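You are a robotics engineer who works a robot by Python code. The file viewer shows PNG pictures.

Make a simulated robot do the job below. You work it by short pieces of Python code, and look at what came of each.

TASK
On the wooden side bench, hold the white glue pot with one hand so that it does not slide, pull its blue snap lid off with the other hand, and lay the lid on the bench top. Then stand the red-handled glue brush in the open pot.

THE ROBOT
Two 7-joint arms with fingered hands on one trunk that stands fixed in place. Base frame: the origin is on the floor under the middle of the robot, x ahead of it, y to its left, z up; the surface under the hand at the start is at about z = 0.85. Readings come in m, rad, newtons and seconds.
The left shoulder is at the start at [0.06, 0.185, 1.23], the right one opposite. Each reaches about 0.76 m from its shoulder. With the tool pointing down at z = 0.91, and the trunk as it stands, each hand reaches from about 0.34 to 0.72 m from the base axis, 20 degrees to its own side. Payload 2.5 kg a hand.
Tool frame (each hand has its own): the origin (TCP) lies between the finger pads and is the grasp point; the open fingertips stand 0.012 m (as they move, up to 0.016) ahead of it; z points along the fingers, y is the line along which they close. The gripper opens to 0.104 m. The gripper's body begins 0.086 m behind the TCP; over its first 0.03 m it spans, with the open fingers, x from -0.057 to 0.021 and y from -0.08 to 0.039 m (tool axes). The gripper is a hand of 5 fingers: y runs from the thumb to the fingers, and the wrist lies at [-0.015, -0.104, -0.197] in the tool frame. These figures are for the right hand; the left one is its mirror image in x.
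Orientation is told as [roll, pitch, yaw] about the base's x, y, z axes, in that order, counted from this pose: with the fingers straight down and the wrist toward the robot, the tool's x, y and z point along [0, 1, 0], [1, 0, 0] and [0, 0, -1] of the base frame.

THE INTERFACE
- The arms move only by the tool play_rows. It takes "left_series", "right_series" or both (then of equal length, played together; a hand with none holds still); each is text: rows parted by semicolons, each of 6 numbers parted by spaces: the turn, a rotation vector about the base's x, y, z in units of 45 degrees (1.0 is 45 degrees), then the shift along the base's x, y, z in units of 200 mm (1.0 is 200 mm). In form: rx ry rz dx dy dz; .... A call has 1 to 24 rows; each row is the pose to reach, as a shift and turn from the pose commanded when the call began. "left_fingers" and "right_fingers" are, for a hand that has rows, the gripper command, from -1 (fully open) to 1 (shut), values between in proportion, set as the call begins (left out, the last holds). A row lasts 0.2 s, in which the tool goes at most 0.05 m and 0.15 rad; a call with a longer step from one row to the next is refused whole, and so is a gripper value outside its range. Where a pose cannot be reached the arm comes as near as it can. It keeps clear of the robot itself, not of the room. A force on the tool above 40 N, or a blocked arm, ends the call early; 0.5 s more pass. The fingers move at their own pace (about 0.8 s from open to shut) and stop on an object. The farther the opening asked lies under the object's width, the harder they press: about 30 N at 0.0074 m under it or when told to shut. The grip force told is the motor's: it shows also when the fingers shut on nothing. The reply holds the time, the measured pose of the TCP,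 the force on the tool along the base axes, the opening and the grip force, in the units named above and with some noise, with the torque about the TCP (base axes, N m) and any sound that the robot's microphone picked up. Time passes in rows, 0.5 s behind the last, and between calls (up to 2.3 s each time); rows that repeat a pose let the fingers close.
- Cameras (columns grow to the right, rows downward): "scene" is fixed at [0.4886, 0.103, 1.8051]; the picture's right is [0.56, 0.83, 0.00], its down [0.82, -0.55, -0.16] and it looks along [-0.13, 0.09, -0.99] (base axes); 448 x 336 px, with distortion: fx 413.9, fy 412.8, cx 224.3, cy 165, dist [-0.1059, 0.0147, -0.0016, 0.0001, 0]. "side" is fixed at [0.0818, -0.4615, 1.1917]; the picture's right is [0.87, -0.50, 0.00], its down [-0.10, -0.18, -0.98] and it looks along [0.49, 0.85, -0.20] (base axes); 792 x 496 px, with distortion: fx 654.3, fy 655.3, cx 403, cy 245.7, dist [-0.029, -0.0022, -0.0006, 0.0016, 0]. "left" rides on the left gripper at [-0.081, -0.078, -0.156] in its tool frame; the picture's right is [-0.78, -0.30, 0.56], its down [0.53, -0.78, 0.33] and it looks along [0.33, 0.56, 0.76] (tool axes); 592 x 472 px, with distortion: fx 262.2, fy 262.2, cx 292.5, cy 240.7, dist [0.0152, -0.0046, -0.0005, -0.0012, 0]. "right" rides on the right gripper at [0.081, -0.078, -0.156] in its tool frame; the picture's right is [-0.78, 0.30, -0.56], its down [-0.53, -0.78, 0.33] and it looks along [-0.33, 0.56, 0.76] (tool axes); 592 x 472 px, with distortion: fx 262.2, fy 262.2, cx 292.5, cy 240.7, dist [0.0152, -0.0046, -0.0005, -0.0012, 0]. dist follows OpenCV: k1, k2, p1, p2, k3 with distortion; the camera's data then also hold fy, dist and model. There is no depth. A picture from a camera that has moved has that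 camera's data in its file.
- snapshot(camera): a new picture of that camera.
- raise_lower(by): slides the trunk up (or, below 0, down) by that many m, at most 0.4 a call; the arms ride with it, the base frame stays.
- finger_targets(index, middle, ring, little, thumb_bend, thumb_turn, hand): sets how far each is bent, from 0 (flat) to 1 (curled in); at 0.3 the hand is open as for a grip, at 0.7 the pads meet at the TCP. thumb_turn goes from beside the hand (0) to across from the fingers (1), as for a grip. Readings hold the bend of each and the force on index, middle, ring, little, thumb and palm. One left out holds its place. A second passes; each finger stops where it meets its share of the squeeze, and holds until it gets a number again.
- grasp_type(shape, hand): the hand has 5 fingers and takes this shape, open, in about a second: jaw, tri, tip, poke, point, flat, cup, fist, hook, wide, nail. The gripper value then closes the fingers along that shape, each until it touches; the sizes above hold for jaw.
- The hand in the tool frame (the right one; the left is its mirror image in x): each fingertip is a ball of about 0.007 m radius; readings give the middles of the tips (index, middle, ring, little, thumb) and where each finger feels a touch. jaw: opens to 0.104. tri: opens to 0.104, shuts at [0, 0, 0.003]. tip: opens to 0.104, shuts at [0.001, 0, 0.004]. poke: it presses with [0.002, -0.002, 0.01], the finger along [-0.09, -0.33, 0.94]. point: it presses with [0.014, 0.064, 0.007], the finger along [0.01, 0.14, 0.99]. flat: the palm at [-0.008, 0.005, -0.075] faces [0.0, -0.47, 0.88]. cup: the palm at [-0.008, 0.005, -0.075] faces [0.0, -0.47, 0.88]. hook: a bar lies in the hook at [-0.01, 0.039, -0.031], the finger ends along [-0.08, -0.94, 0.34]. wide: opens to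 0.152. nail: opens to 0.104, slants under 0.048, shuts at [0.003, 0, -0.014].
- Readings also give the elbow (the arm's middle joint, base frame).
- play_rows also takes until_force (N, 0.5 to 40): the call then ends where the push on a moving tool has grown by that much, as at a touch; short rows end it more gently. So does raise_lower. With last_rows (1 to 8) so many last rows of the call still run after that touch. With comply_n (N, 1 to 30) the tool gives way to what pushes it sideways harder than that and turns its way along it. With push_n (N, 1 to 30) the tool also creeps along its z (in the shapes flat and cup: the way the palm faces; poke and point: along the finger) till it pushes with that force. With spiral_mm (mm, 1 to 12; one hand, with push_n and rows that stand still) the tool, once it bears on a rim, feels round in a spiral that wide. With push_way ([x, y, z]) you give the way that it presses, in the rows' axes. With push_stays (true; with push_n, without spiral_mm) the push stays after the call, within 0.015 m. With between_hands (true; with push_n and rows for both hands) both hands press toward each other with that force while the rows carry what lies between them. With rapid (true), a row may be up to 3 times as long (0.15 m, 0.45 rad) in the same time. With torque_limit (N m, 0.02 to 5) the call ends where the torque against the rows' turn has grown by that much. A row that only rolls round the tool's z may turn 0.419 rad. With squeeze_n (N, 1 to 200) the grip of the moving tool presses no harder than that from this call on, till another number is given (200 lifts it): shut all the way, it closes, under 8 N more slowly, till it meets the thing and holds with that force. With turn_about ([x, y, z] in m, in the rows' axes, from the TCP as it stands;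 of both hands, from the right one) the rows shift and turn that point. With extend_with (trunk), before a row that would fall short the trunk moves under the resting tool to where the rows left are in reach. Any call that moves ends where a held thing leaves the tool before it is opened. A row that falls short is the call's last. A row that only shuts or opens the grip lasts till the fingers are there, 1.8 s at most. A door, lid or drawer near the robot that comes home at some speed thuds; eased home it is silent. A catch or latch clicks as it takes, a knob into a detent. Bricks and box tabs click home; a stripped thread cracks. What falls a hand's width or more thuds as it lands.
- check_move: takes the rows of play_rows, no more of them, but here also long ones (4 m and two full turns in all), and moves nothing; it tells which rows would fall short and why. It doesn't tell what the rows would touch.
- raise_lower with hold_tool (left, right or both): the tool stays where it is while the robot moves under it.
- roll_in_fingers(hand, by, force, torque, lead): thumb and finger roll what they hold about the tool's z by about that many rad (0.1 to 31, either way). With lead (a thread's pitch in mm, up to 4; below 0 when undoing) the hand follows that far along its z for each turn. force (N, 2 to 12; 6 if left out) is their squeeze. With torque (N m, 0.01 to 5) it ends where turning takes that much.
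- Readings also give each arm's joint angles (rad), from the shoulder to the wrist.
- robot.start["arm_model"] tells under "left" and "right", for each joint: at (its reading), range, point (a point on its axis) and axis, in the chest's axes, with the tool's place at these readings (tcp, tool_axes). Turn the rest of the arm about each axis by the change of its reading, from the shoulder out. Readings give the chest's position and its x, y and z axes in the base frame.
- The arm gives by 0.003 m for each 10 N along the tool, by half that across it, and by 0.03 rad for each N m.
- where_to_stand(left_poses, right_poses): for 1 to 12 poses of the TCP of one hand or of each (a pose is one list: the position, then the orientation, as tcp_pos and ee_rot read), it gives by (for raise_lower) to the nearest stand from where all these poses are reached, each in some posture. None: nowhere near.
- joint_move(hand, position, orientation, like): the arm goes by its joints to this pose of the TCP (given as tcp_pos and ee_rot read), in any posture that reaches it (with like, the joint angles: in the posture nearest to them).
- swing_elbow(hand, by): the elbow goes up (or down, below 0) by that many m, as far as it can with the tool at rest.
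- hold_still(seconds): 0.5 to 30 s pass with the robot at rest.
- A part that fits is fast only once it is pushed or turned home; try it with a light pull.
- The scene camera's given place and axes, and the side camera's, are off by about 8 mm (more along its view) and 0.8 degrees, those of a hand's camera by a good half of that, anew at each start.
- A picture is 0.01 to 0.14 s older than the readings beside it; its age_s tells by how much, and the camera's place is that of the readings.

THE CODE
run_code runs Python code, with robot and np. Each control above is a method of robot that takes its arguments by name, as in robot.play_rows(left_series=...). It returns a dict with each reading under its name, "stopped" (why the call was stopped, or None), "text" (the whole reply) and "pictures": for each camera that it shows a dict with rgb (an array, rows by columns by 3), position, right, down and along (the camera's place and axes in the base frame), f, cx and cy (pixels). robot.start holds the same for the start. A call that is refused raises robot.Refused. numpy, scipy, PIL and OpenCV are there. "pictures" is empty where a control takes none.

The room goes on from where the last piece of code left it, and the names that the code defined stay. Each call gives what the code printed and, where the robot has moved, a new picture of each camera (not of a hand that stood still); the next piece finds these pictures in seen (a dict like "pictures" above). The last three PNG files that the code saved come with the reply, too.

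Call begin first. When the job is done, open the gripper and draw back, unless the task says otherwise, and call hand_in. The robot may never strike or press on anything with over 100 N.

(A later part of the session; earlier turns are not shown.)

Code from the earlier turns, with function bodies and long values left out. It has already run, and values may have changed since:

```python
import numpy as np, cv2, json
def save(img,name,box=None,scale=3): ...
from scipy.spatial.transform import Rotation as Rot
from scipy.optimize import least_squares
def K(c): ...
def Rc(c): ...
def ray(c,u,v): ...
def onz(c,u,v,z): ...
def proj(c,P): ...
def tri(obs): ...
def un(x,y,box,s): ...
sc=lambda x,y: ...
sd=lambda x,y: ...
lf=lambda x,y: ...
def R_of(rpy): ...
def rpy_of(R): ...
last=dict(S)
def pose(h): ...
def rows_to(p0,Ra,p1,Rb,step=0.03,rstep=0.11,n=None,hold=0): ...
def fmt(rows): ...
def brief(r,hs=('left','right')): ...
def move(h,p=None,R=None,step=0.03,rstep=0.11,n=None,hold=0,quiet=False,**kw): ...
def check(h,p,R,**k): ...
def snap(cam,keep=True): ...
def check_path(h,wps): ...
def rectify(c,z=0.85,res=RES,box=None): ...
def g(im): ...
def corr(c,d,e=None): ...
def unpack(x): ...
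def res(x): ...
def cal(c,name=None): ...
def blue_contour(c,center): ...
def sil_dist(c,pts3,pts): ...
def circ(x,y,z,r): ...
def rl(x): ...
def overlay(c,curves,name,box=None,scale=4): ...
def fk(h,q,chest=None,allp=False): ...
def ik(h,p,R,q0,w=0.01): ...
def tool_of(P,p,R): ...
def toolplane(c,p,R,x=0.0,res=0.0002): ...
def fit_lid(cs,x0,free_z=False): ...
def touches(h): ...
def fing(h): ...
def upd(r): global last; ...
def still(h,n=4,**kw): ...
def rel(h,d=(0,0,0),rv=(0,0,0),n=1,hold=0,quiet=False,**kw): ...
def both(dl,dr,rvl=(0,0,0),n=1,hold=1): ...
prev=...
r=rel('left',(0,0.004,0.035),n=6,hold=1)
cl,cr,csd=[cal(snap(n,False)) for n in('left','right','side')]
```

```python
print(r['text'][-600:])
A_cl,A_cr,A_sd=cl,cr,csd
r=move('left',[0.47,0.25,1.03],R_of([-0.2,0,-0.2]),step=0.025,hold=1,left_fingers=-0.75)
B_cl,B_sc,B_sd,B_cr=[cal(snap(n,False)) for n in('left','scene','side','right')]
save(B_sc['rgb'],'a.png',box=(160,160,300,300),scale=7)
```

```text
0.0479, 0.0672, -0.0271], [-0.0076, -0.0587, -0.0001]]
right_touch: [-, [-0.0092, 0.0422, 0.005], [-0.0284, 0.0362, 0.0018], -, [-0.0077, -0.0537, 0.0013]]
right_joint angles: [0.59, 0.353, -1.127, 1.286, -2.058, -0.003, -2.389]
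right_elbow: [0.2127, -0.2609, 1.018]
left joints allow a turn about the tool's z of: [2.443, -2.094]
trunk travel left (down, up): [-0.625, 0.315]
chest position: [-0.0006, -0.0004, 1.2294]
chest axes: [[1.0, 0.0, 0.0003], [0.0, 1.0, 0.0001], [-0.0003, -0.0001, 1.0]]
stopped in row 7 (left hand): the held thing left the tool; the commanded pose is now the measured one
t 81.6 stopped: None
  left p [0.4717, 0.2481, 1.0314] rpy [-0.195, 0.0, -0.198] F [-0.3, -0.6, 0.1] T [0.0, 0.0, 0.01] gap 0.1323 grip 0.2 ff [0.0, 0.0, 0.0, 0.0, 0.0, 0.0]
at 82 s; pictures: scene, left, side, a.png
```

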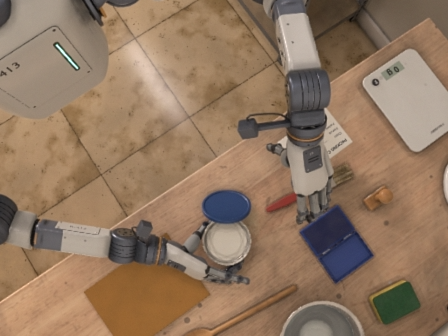

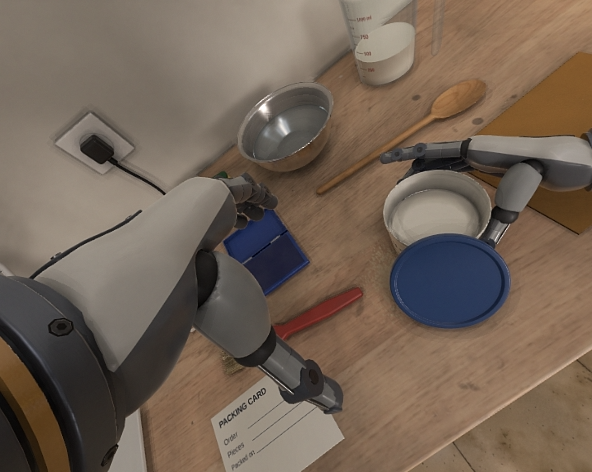

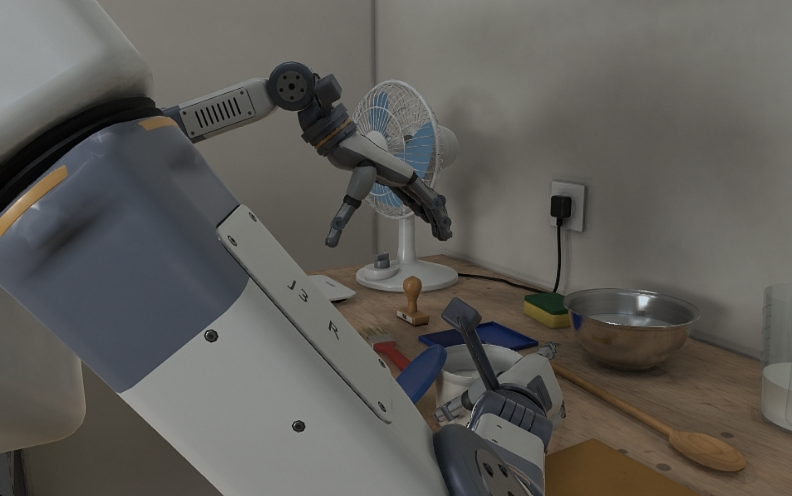

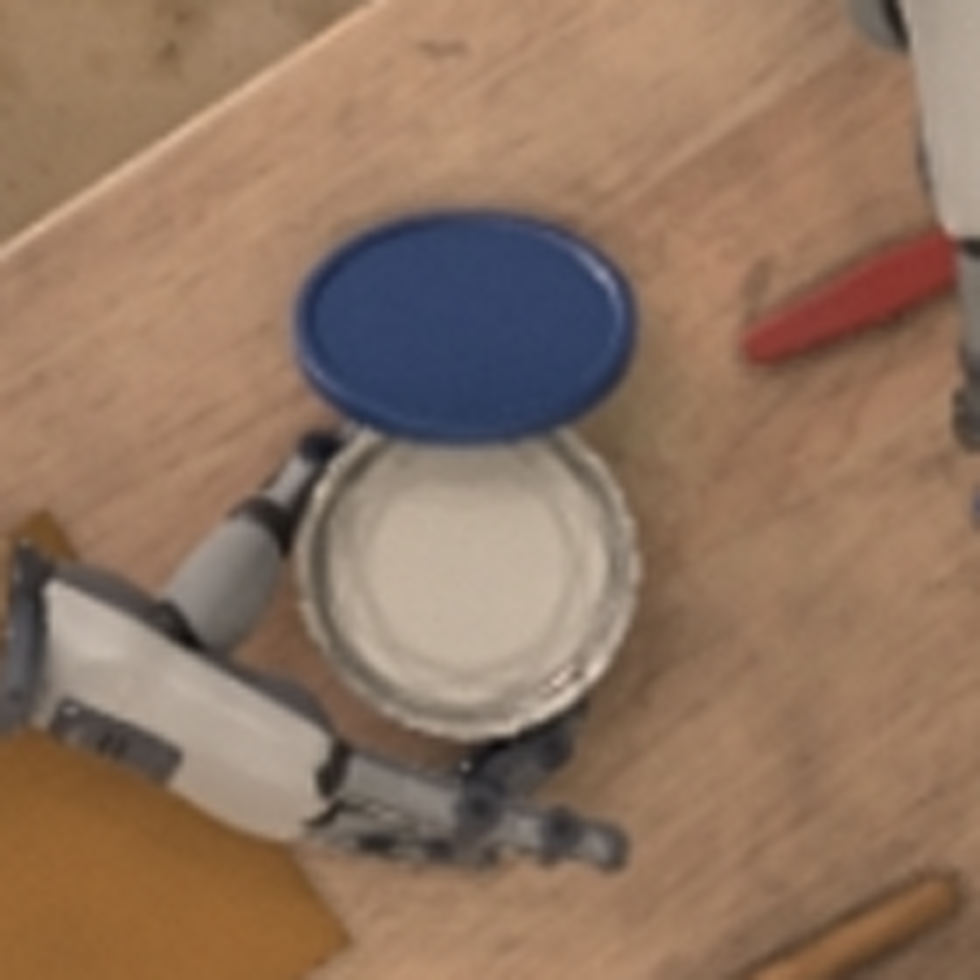

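```python
def blue_cont_px(c,u,v):
    im=cv2.resize(c['rgb'],None,fx=4,fy=4,interpolation=cv2.INTER_CUBIC).astype('f4')
    m=((im[...,2]-im[...,0])>5).astype('u1'); n,lab=cv2.connectedComponents(m)
    mm=(lab==lab[int(v*4),int(u*4)]).astype('u1')
    cn=max(cv2.findContours(mm,cv2.RETR_EXTERNAL,cv2.CHAIN_APPROX_NONE)[0],key=len)[:,0]
    return (cn[::6]+.5)/4-.5
def lidmodel(x):
    Rm=Rot.from_rotvec([x[3],x[4],0]).as_matrix()
    return [x[:3]+circ(0,0,z,0.0533)@Rm.T for z in(0.0038,-0.0038)],Rm[:,2]
data=[(B_cl,blue_cont_px(B_cl,450,280)),(B_sc,blue_cont_px(B_sc,226,207)),(A_cl,blue_cont_px(A_cl,345,395))]
def f(x):
    M=np.vstack(lidmodel(x)[0]); return np.concatenate([sil_dist(c,M,k) for c,k in data])
s=least_squares(f,[0.44,0.135,0.895,-0.5,-0.72],loss='cauchy',f_scale=0.7,x_scale=[.01,.01,.01,.1,.1]);LX=s.x
M,nrm=lidmodel(LX);print(LX,nrm,np.degrees(np.arccos(nrm[2])),np.median(np.abs(s.fun)),M[1][M[1][:,2].argmin()],M[0][M[0][:,2].argmax()])
overlay(B_cl,M,'a.png',box=(370,150,540,340),scale=5);overlay(B_sd,M,'b.png',box=(370,320,560,440),scale=5);overlay(B_cr,M,'c.png',box=(100,180,400,470),scale=3)
```

```text
[ 0.4376  0.1378  0.8909 -0.456  -0.657 ] [-0.5892  0.4089  0.6969] 45.82403814952828 0.5553834613438937 [0.41   0.1584 0.8501] [0.4652 0.1173 0.9318]
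at 82 s; pictures: a.png, b.png, c.png
```

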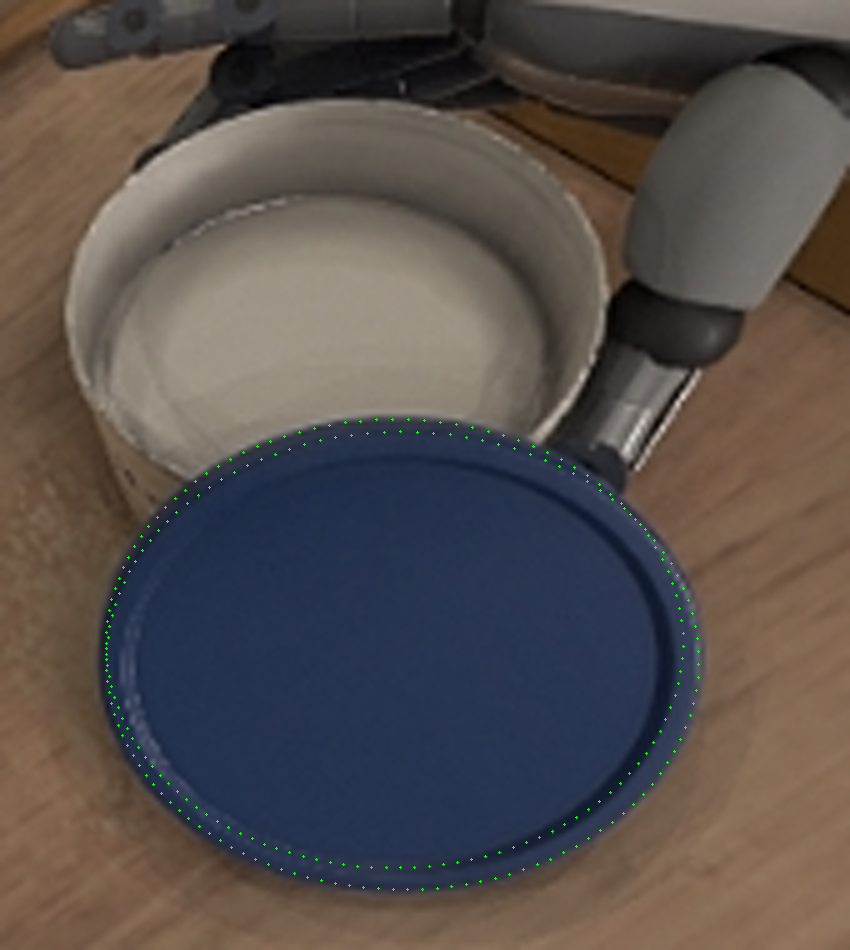

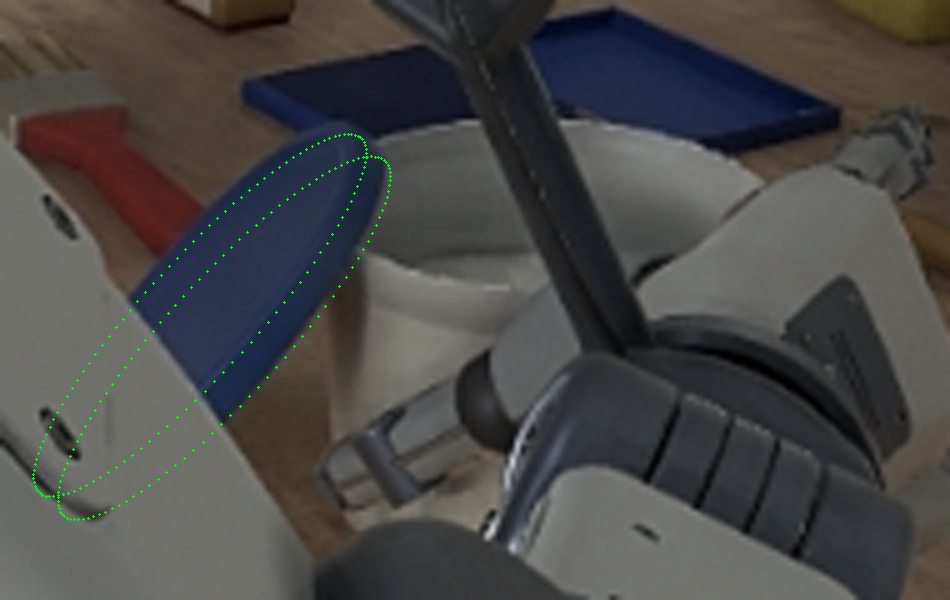

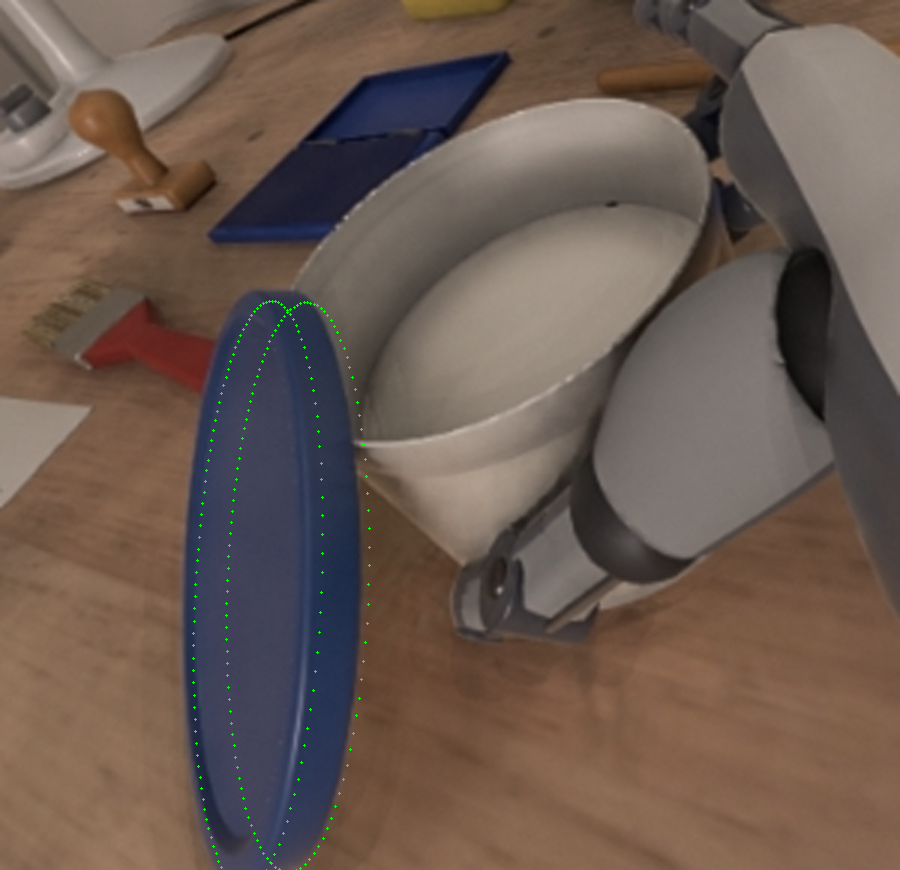

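```python
LC=np.array([0.4368,0.1384,0.8922]); 
def grip_R(a):
    z=-nrm/np.linalg.norm(nrm); h=np.cross([0,0,1.],z); h/=np.linalg.norm(h)
    y=Rot.from_rotvec(z*a).as_matrix()@h; return np.c_[np.cross(y,z),y,z]
for a in [0,0.25,0.5]:
    Rg=grip_R(a); print('a',a,Rg[:,1],rpy_of(Rg))
    print(np.round(LC+np.array([[-0.0053,0.07,0],[0.011,0.07,0],[0.028,0.07,-0.003],[0.043,0.065,-0.02],[0,-0.07,0],[0.015,-0.104,-0.197],[-0.081,-0.078,-0.156]])@Rg.T,3).tolist())
    yaw=np.arctan2(Rg[1,1],Rg[0,1])
    check_path('left',[(LC+nrm*0.07+[0,0.02,0.04],Rg),(LC+nrm*0.05,Rg),(LC,Rg),(LC+nrm*0.025+[0,0,0.005],Rg),([0.41,0.21,0.895],R_of([0,0,0.6])),([0.41,0.21,0.858],R_of([0,0,0.6]))])
```

```text
a 0 [0.5702 0.8215 0.    ] [-0.7998  0.      0.9641]
[[0.48, 0.194, 0.896], [0.47, 0.2, 0.884], [0.459, 0.208, 0.874], [0.437, 0.217, 0.875], [0.397, 0.081, 0.892], [0.253, 0.139, 1.019], [0.347, 0.106, 1.059]]
left hand would fall short: row 1 (row 1: joint 4 at its end (1 is at the shoulder); short by 0.014 m and 0.14 rad; another posture of the arm reaches the last pose; with extend_with the robot looks for a place from which the rows are in reach)
left fingertips at the last pose, as now bent (base frame): [[0.473, 0.247, 0.864], [0.464, 0.262, 0.862], [0.455, 0.276, 0.866], [0.442, 0.285, 0.885], [0.348, 0.169, 0.864]]
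a 0.25 [0.6941 0.6977 0.1774] [-0.784  -0.1784  0.788 ]
[[0.488, 0.184, 0.908], [0.481, 0.194, 0.897], [0.472, 0.205, 0.887], [0.452, 0.217, 0.888], [0.388, 0.09, 0.88], [0.242, 0.155, 1.001], [0.324, 0.1, 1.043]]
every row is in reach
left fingertips at the last pose, as now bent (base frame): [[0.473, 0.247, 0.864], [0.464, 0.262, 0.862], [0.455, 0.276, 0.866], [0.442, 0.285, 0.885], [0.348, 0.169, 0.864]]
a 0.5 [0.7748 0.5305 0.3438] [-0.7346 -0.351   0.6003]
[[0.492, 0.172, 0.92], [0.489, 0.184, 0.909], [0.483, 0.198, 0.901], [0.466, 0.213, 0.901], [0.383, 0.101, 0.868], [0.237, 0.175, 0.984], [0.303, 0.101, 1.025]]
every row is in reach
left fingertips at the last pose, as now bent (base frame): [[0.473, 0.247, 0.864], [0.464, 0.262, 0.862], [0.455, 0.276, 0.866], [0.442, 0.285, 0.885], [0.348, 0.169, 0.864]]
at 82 s; pictures: scene, side
```

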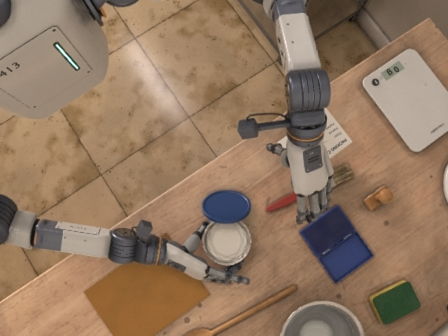

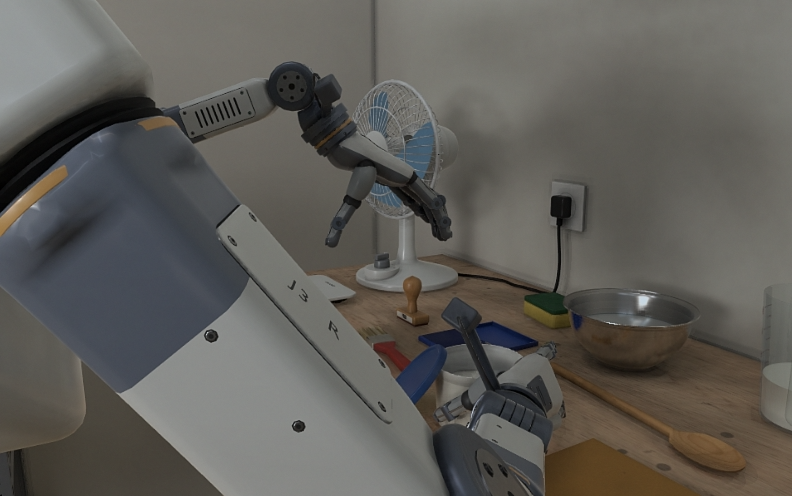

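```python
Rg=grip_R(0.3)
pre=LC+nrm*0.055
mid=np.array([0.44,0.2,0.99]); Rmid=Rot.from_rotvec(0.7*Rot.from_matrix(Rg@pose('left')[1].T).as_rotvec()).as_matrix()@pose('left')[1]
check_path('left',[(mid,Rmid),(pre,Rg),(LC,Rg)])
r=move('left',mid,Rmid,step=0.02,rstep=0.09)
r=move('left',pre,Rg,step=0.012,rstep=0.07,hold=1,until_force=4)
print(r['left_joint angles'],r['left_elbow'],r['chest position']);fing('left');brief(r,('right',))
cl,csc,csd,cr=[cal(snap(n,False)) for n in('left','scene','side','right')]
overlay(cl,M,'a.png',box=(200,170,440,420),scale=4)
```

```text
every row is in reach
left fingertips at the last pose, as now bent (base frame): [[0.487, 0.187, 0.916], [0.482, 0.197, 0.903], [0.473, 0.21, 0.894], [0.453, 0.224, 0.896], [0.379, 0.093, 0.881]]
t 83.8 stopped: None
  left p [0.4395, 0.2005, 0.9908] rpy [-0.586, -0.214, 0.45] F [-0.7, -0.8, 0.2] T [0.0, -0.02, 0.03] gap 0.1323 grip 0.1 ff [0.1, 0.0, 0.0, 0.0, 0.0, 0.0]
t 87.6 stopped: None
  left p [0.4039, 0.1609, 0.9286] rpy [-0.777, -0.213, 0.747] F [1.1, 0.1, 0.8] T [0.0, 0.01, 0.0] gap 0.1323 grip 0.0 ff [0.0, 0.0, 0.0, 0.1, 0.0, 0.0]
[-0.349, 0.639, -0.377, 2.332, -0.466, -0.944, 1.868] [0.0002, 0.34, 1.0164] [-0.0002, 0.0011, 1.2298]
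left bend [0.22, 0.22, 0.2, 0.13, 0.0, 1.0] ff [0.0, 0.0, 0.0, 0.1, 0.0, 0.0] grip 0.0
 tips [[0.4552, 0.2081, 0.9537], [0.4501, 0.2187, 0.9405], [0.4418, 0.2316, 0.931], [0.4208, 0.2445, 0.9331], [0.3465, 0.1145, 0.9176]]
t 87.6 stopped: None
  right p [0.505, 0.0972, 0.8892] rpy [1.113, -0.189, 0.0] F [0.4, 1.3, 3.6] T [-0.01, 0.29, -0.03] gap 0.1372 grip 16.0 ff [0.0, 8.0, 8.2, 0.0, 15.5, 0.1]
at 88 s; pictures: scene, left, side, a.png
```

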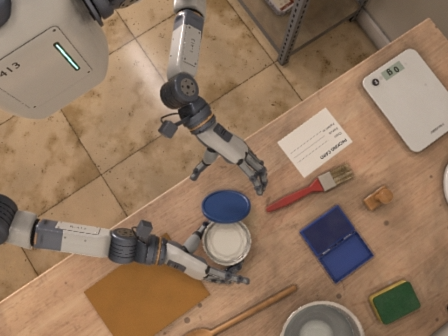

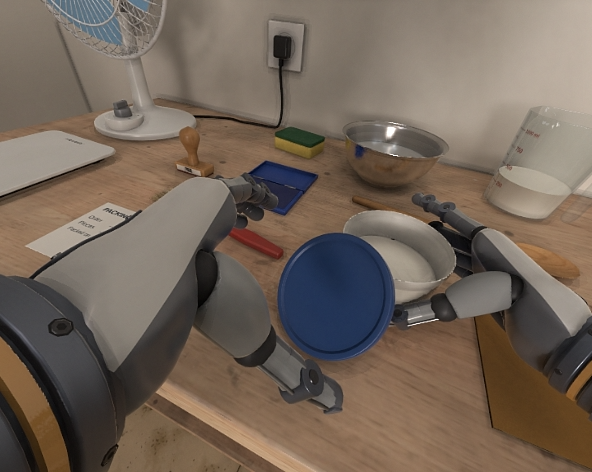

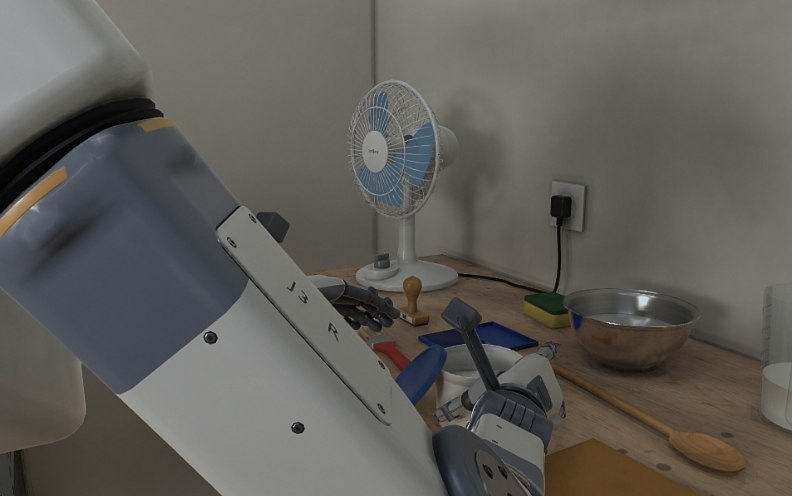

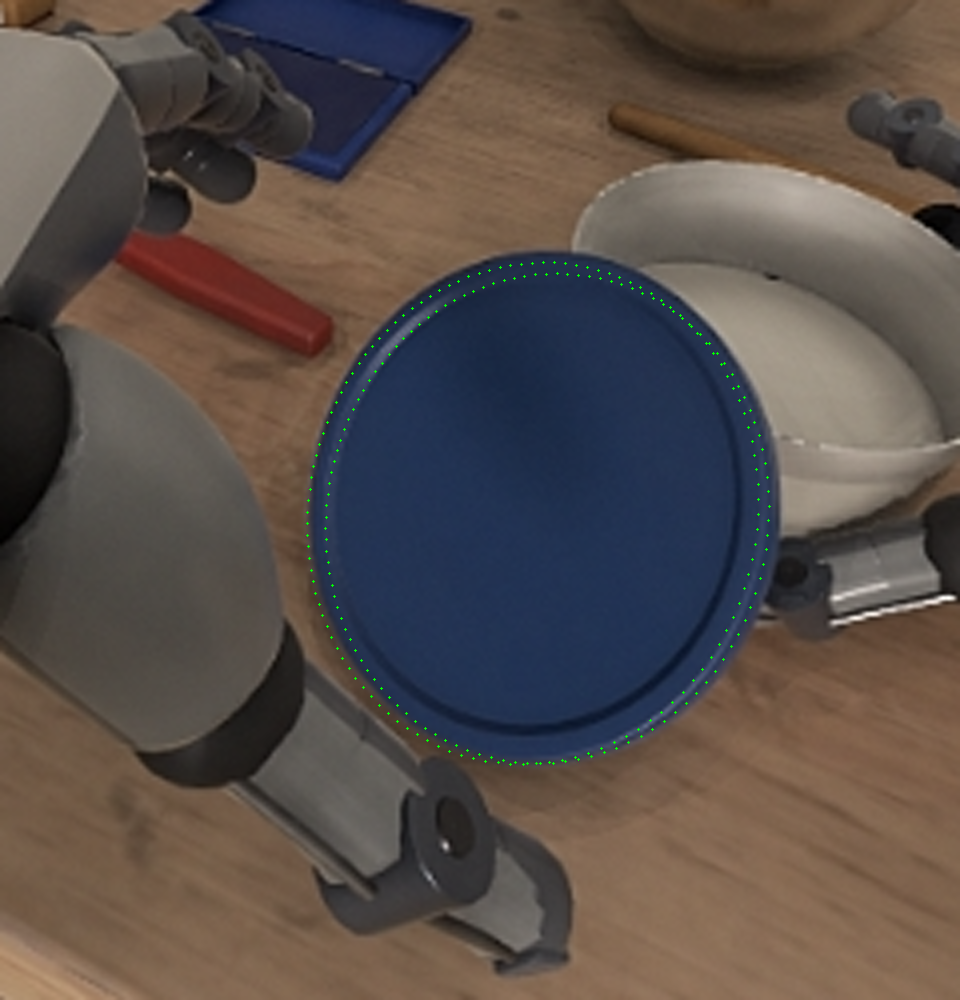

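```python
k_r=blue_cont_px(B_cr,190,380); k_r=k_r[(k_r[:,1]<465)]
k_s=blue_cont_px(B_sd,425,368); k_s=k_s[(k_s[:,1]>350)&(k_s[:,0]>k_s[:,1]*0.75+122)]
data=[(cl,blue_cont_px(cl,335,295)),(B_cl,blue_cont_px(B_cl,450,280)),(B_sc,blue_cont_px(B_sc,226,207)),(B_cr,k_r),(B_sd,k_s)]
def lidmodel(x,r=0.0537):
    Rm=Rot.from_rotvec([x[3],x[4],0]).as_matrix()
    return [x[:3]+circ(0,0,z,r)@Rm.T for z in(0.0042,-0.0042)],Rm[:,2]
s=least_squares(f,LX,loss='cauchy',f_scale=1.0,x_scale=[.01,.01,.01,.1,.1]);LX=s.x
M,nrm=lidmodel(LX);print(LX,nrm,np.median(np.abs(s.fun)),M[1][M[1][:,2].argmin()])
LC=LX[:3].copy(); Rg=grip_R(0.3)
r=move('left',LC+nrm*0.015,Rg,step=0.008,until_force=2.5)
r=move('left',LC-nrm*0.002,Rg,step=0.004,until_force=2)
fing('left')
p,R=pose('left');print('lid in tool',R.T@(LC-p))
cl,csc,csd,cr=[cal(snap(n,False)) for n in('left','scene','side','right')]
overlay(cl,M,'a.png',box=(200,170,440,420),scale=4);overlay(cr,M,'b.png',box=(50,150,400,472),scale=3)
```

```text
[ 0.437   0.1378  0.894  -0.4568 -0.6858] [-0.6108  0.4068  0.6793] 0.43385807927559483 [0.4088 0.1558 0.8517]
t 89.8 stopped: None
  left p [0.4285, 0.1436, 0.9061] rpy [-0.804, -0.217, 0.779] F [0.1, -0.3, -0.2] T [-0.02, 0.0, 0.03] gap 0.1323 grip 0.0 ff [0.0, 0.0, 0.1, 0.0, 0.0, 0.1]
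t 91.8 stopped: None
  left p [0.437, 0.1379, 0.8913] rpy [-0.798, -0.216, 0.778] F [0.7, 0.7, -0.1] T [0.01, 0.01, -0.01] gap 0.1323 grip 0.1 ff [0.1, 0.1, 0.1, 0.1, 0.1, 0.0]
left bend [0.22, 0.22, 0.2, 0.13, 0.0, 1.0] ff [0.1, 0.1, 0.1, 0.1, 0.1, 0.0] grip 0.1
 tips [[0.4866, 0.1867, 0.9166], [0.4814, 0.1971, 0.9032], [0.4729, 0.2096, 0.8934], [0.4516, 0.222, 0.895], [0.3811, 0.0898, 0.88]]
lid in tool [-0.0019  0.0005 -0.0018]
at 92 s; pictures: scene, left, side, a.png, b.png
```

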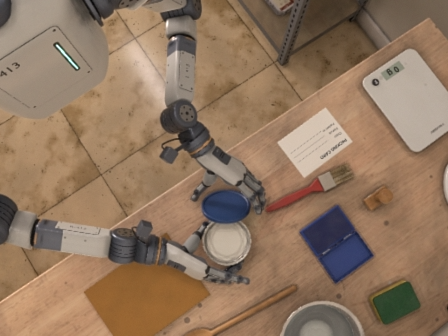

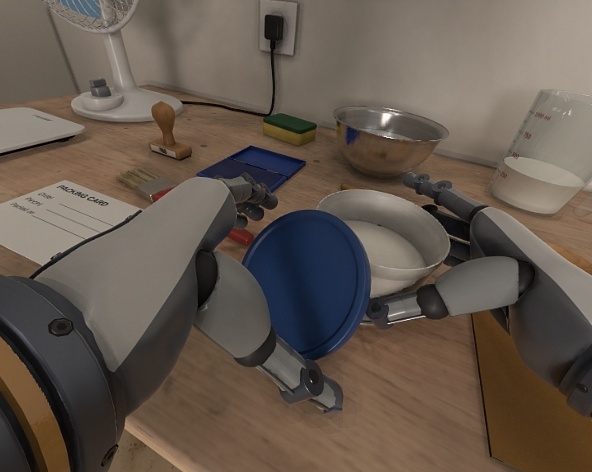

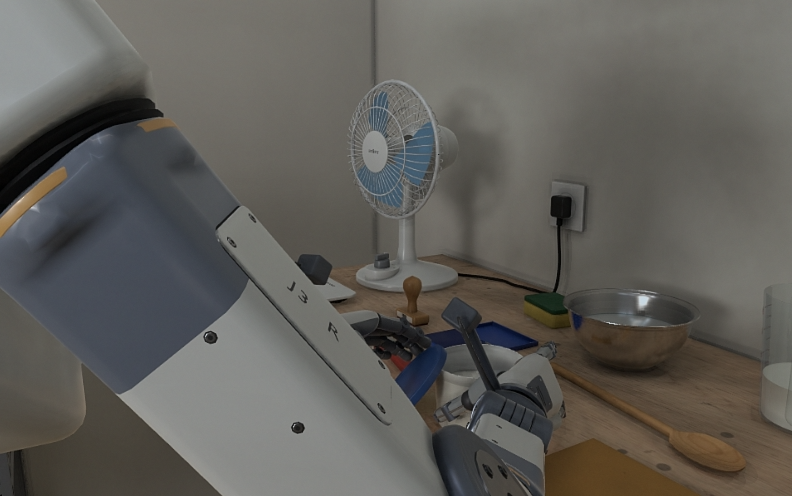

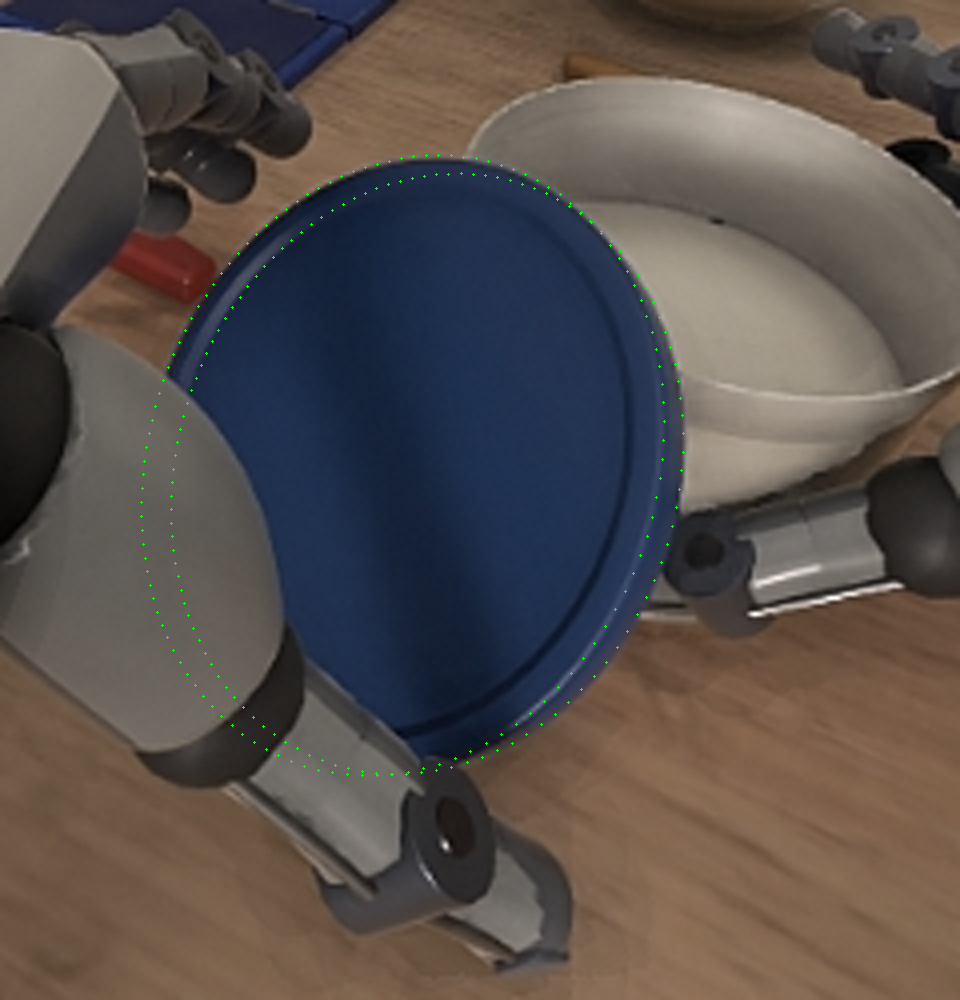

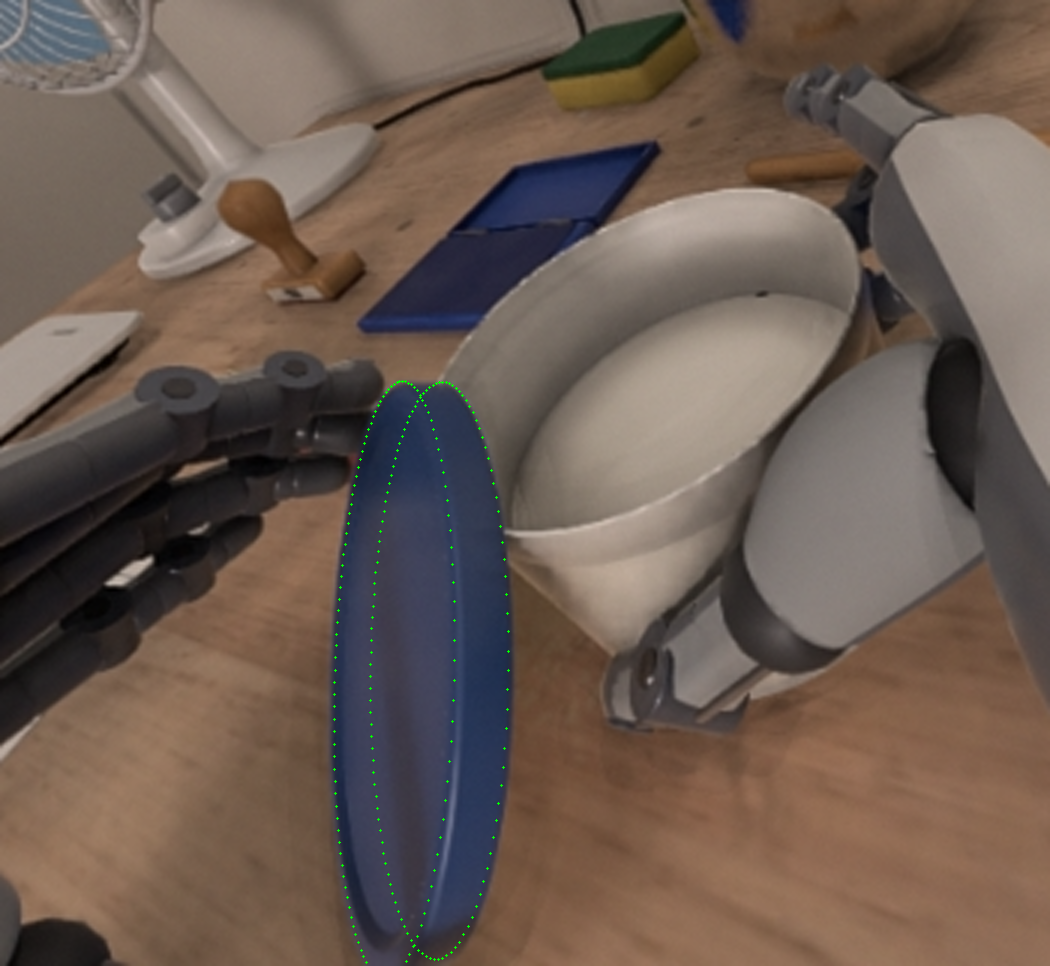

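```python
p,R=pose('left')
r=rel('left',R@np.array([-0.003,0,0.0015]),n=2,hold=1,quiet=True)
r=still('left',3,left_fingers=-0.52,squeeze_n=4)
r=still('left',6,left_fingers=-0.2,squeeze_n=4);fing('left');print(r['left_fingertips'],r.get('left_touch'))
p,R=pose('left');print('lid in tool',R.T@(LC-p))
cl,cr=[cal(snap(n,False)) for n in('left','right')]
overlay(cl,M,'a.png',box=(200,170,440,420),scale=4);overlay(cr,M,'b.png',box=(50,150,400,472),scale=3)
```

```text
t 94.2 stopped: None
  left p [0.4406, 0.1356, 0.892] rpy [-0.798, -0.216, 0.778] F [0.6, -0.1, 0.4] T [-0.02, -0.01, -0.03] gap 0.116 grip 0.0 ff [0.1, 0.0, 0.0, 0.1, 0.0, 0.0]
t 95.8 stopped: None
  left p [0.4406, 0.1356, 0.892] rpy [-0.798, -0.216, 0.778] F [0.6, -1.1, -0.6] T [-0.01, -0.01, 0.04] gap 0.1096 grip 3.7 ff [3.9, 0.9, 0.3, 0.1, 5.4, 0.0]
left bend [0.29, 0.29, 0.32, 0.36, 0.37, 0.97] ff [3.9, 0.9, 0.3, 0.1, 5.4, 0.0] grip 3.7
 tips [[0.4864, 0.1732, 0.9086], [0.481, 0.1827, 0.8954], [0.4695, 0.1918, 0.8856], [0.4506, 0.2029, 0.8843], [0.3987, 0.0936, 0.8779]]
 touch [[0.4753, 0.1729, 0.9155], [0.4765, 0.1789, 0.8982], [0.467, 0.1855, 0.8861], None, [0.4, 0.1009, 0.8856]]
[[-0.0063, 0.0612, 0.0013], [0.0107, 0.0611, 0.0032], [0.0275, 0.0573, -0.0008], [0.0423, 0.0514, -0.0159], [0.0004, -0.0609, 0.0011]] [[-0.0071, 0.0548, -0.01], [0.0082, 0.056, 0.0001], [0.0243, 0.0513, -0.0001], None, [-0.001, -0.0534, -0.0063]]
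lid in tool [ 0.0013 -0.0006 -0.0045]
at 96 s; pictures: scene, left, side, a.png, b.png
```

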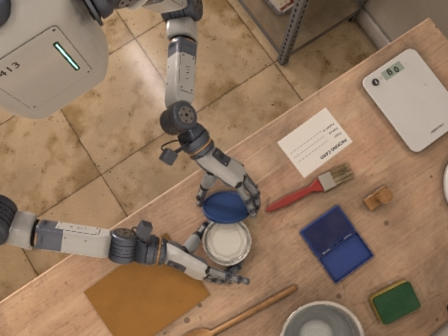

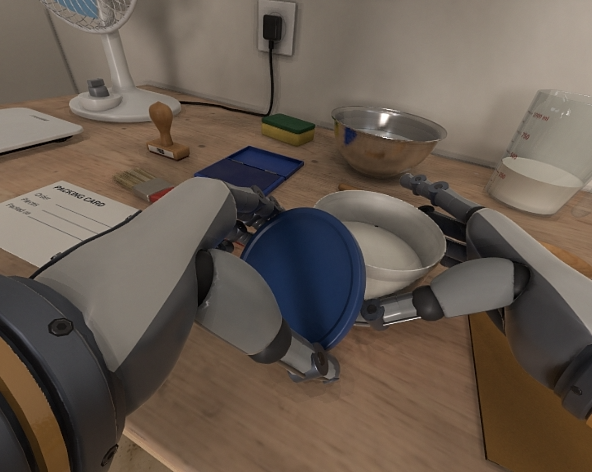

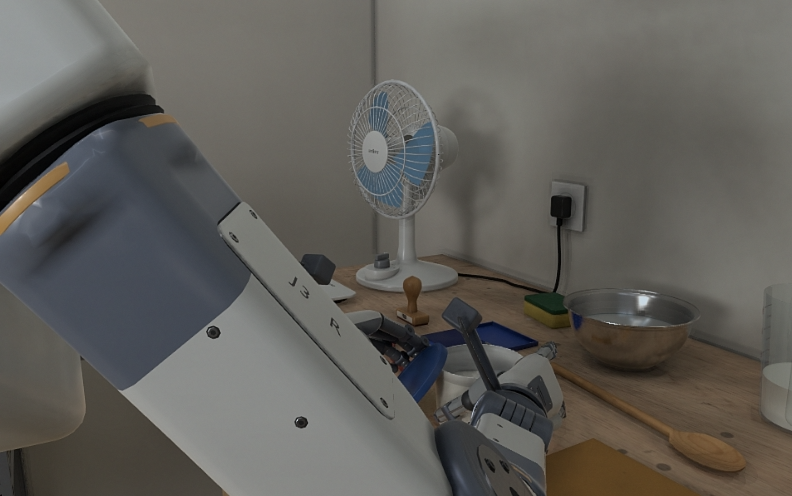

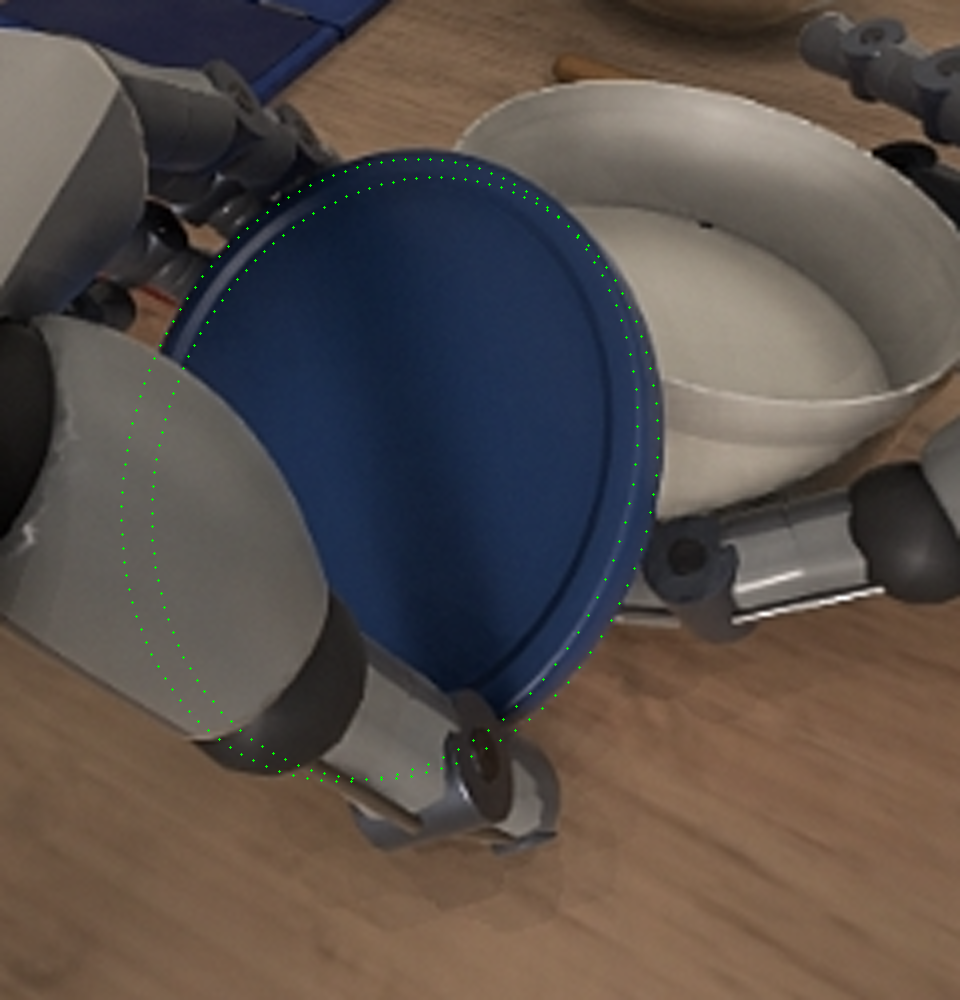

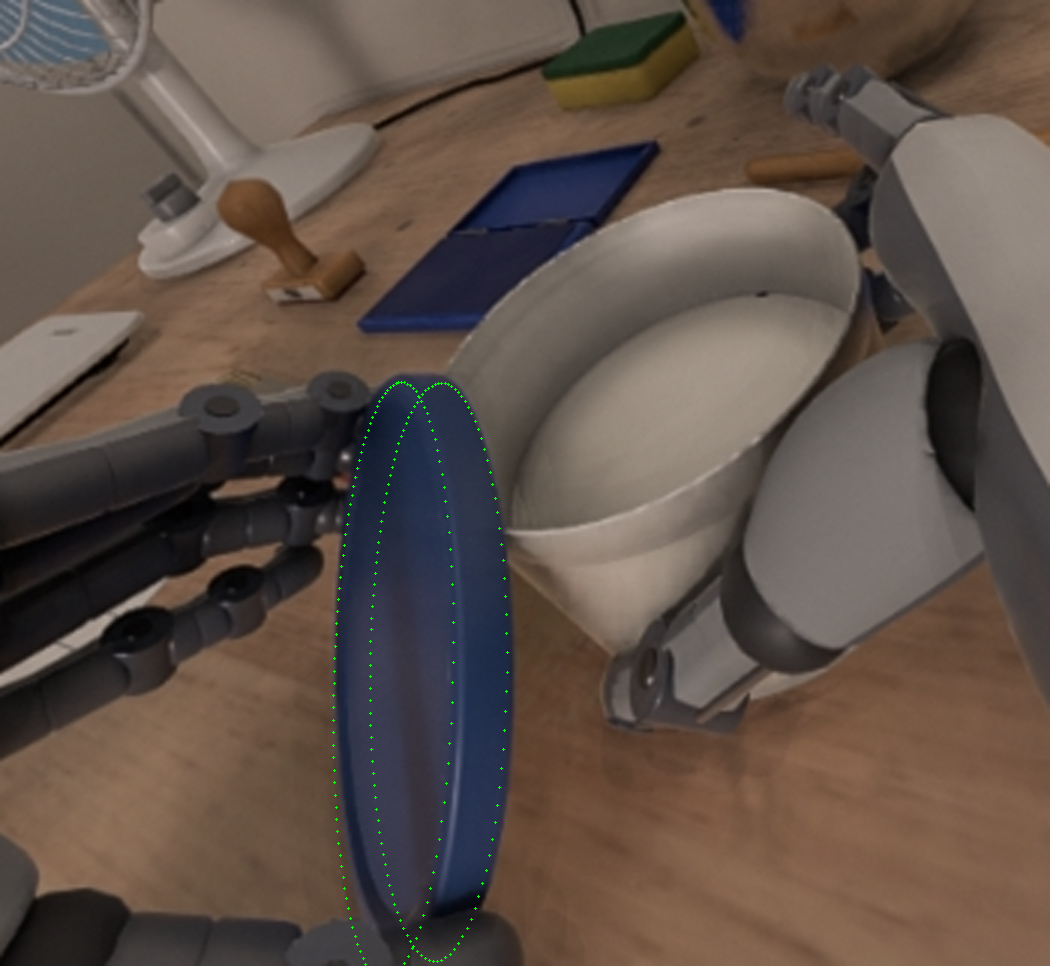

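```python
def path(h,wps,quiet=False,hold=0,**kw):
    p0,Ra=pose(h); rows=[]; pp,Rp=p0,Ra
    for p,R,n in wps:
        p=np.array(p,float); rv=Rot.from_matrix(R@Rp.T).as_rotvec()
        for i in range(1,n+1):
            Ri=Rot.from_rotvec(rv*i/n).as_matrix()@Rp; pi=pp+(p-pp)*i/n
            rows.append(np.r_[Rot.from_matrix(Ri@Ra.T).as_rotvec()/(np.pi/4),(pi-p0)/0.2])
        pp,Rp=p,R
    rows+=[rows[-1]]*hold
    ck=robot.check_move(**{h+'_series':fmt(rows)})['text']
    if not ck.startswith('every row'): print(ck); raise RuntimeError('short')
    r=upd(robot.play_rows(**{h+'_series':fmt(rows)},**kw))
    if not quiet: brief(r,(h,))
    if 'heard' in r: print('heard',r['heard'])
    return r
p,R=pose('left'); RF=R_of([0,0,0.6])
r=path('left',[(p+nrm*0.018,R,3),([0.418,0.185,0.903],R,4),([0.412,0.21,0.872],RF,9)]);fing('left');print(r.get('left_touch'))
if not r['stopped'] and r['left_grip_force']>2:
    r=move('left',[0.412,0.21,0.8585],RF,step=0.003,until_force=2);fing('left');print(r.get('left_touch'))
```

```text
t 99.4 stopped: None
  left p [0.4113, 0.2102, 0.8726] rpy [0.002, 0.003, 0.602] F [0.5, 0.0, 0.9] T [0.0, -0.01, -0.01] gap 0.0997 grip 3.6 ff [3.5, 0.5, 0.0, 0.0, 4.0, 0.1]
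left bend [0.29, 0.3, 0.33, 0.34, 0.35, 0.97] ff [3.5, 0.5, 0.0, 0.0, 4.0, 0.1] grip 3.6
 tips [[0.4653, 0.2403, 0.8707], [0.454, 0.2543, 0.8695], [0.4412, 0.2641, 0.8714], [0.4304, 0.2755, 0.8888], [0.36, 0.1749, 0.8727]]
 touch [[0.4602, 0.2354, 0.8801], [0.4511, 0.2496, 0.8727], None, None, [0.3674, 0.1779, 0.8776]]
[[-0.0069, 0.0546, -0.0077], [0.01, 0.0551, -0.0002], None, None, [-0.0017, -0.0545, -0.0048]]
t 101.1 stopped: stopped in row 5 (left hand): the force on the tool changed by as much as was asked; the commanded pose now lies on the row's line, as far along as the tool got
  left p [0.4114, 0.21, 0.8604] rpy [-0.001, -0.003, 0.602] F [0.6, 0.3, 0.4] T [0.01, -0.05, -0.01] gap 0.0998 grip 4.0 ff [3.5, 0.9, 0.2, 0.1, 3.6, 0.1]
left bend [0.29, 0.29, 0.33, 0.34, 0.35, 0.97] ff [3.5, 0.9, 0.2, 0.1, 3.6, 0.1] grip 4.0
 tips [[0.4655, 0.2401, 0.8589], [0.4544, 0.2532, 0.8573], [0.4419, 0.2645, 0.8605], [0.4304, 0.2753, 0.8768], [0.3601, 0.1747, 0.8601]]
 touch [[0.4594, 0.236, 0.869], [0.456, 0.252, 0.8545], None, None, [0.3674, 0.1787, 0.8653]]
[[-0.0058, 0.0543, -0.0084], [0.0094, 0.0605, 0.0061], None, None, [-0.0009, -0.054, -0.0051]]
at 101 s; pictures: scene, left, side
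```

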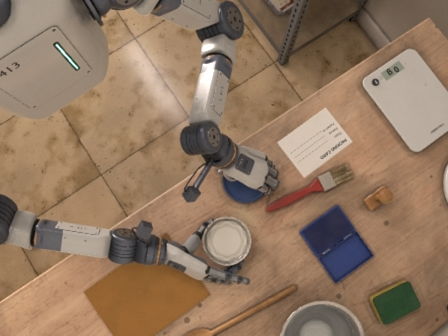

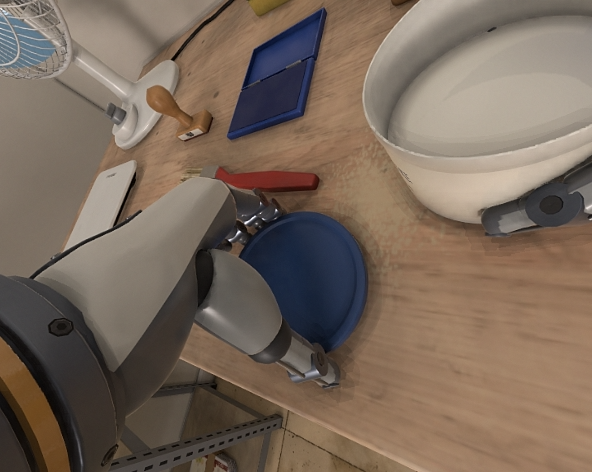

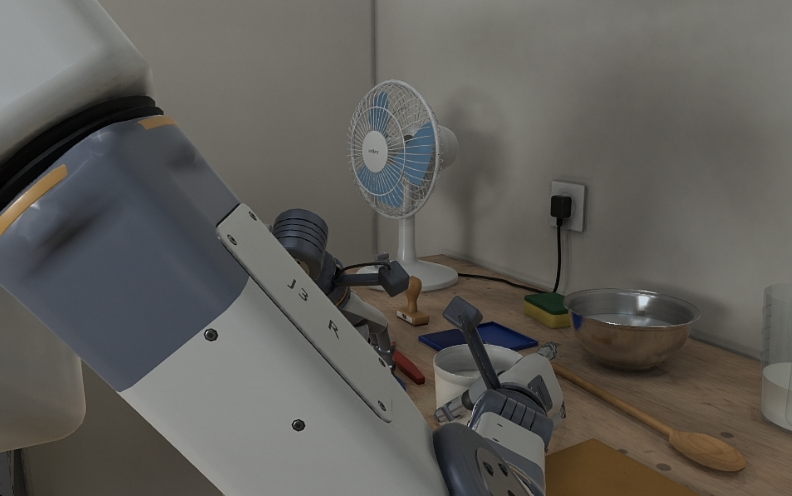

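```python
r=still('left',3,left_fingers=-0.46); print(r.get('heard'))
r=still('left',3,left_fingers=-0.68); print(r.get('heard'))
r=path('left',[([0.412,0.21,0.90],RF,3),([0.46,0.30,0.98],R_of([0,0,0.15]),6)],hold=1)
cl,csc,csd,cr=[cal(snap(n,False)) for n in('left','scene','side','right')]
data=[(csc,blue_cont_px(csc,*proj(csc,[0.412,0.21,0.858])[0]))]
s=least_squares(lambda x:f(np.r_[x,0.8545,0,0]),[0.412,0.21],loss='cauchy',x_scale=0.01);print(s.x,np.median(np.abs(s.fun)))
LF=s.x
overlay(cl,lidmodel(np.r_[s.x,0.8545,0,0])[0],'a.png',box=(250,130,592,420),scale=3)
```

```text
t 102.3 stopped: None
  left p [0.4116, 0.2101, 0.8605] rpy [-0.001, -0.001, 0.602] F [-0.7, -0.8, 0.4] T [0.01, 0.0, 0.0] gap 0.1121 grip 0.1 ff [0.1, 0.1, 0.0, 0.0, 0.0, 0.0]
None
t 103.3 stopped: None
  left p [0.4116, 0.2101, 0.8605] rpy [-0.001, -0.001, 0.602] F [0.4, 0.6, -0.3] T [0.01, 0.01, 0.02] gap 0.1277 grip 0.1 ff [0.1, 0.0, 0.0, 0.2, 0.0, 0.0]
None
t 105.9 stopped: None
  left p [0.459, 0.2987, 0.9802] rpy [-0.005, -0.002, 0.148] F [0.3, 0.1, 0.0] T [0.02, -0.02, 0.02] gap 0.1277 grip 0.1 ff [0.1, 0.0, 0.1, 0.0, 0.0, 0.0]
[0.4111 0.2123] 0.3923379562900493
at 106 s; pictures: scene, left, side, a.png
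```

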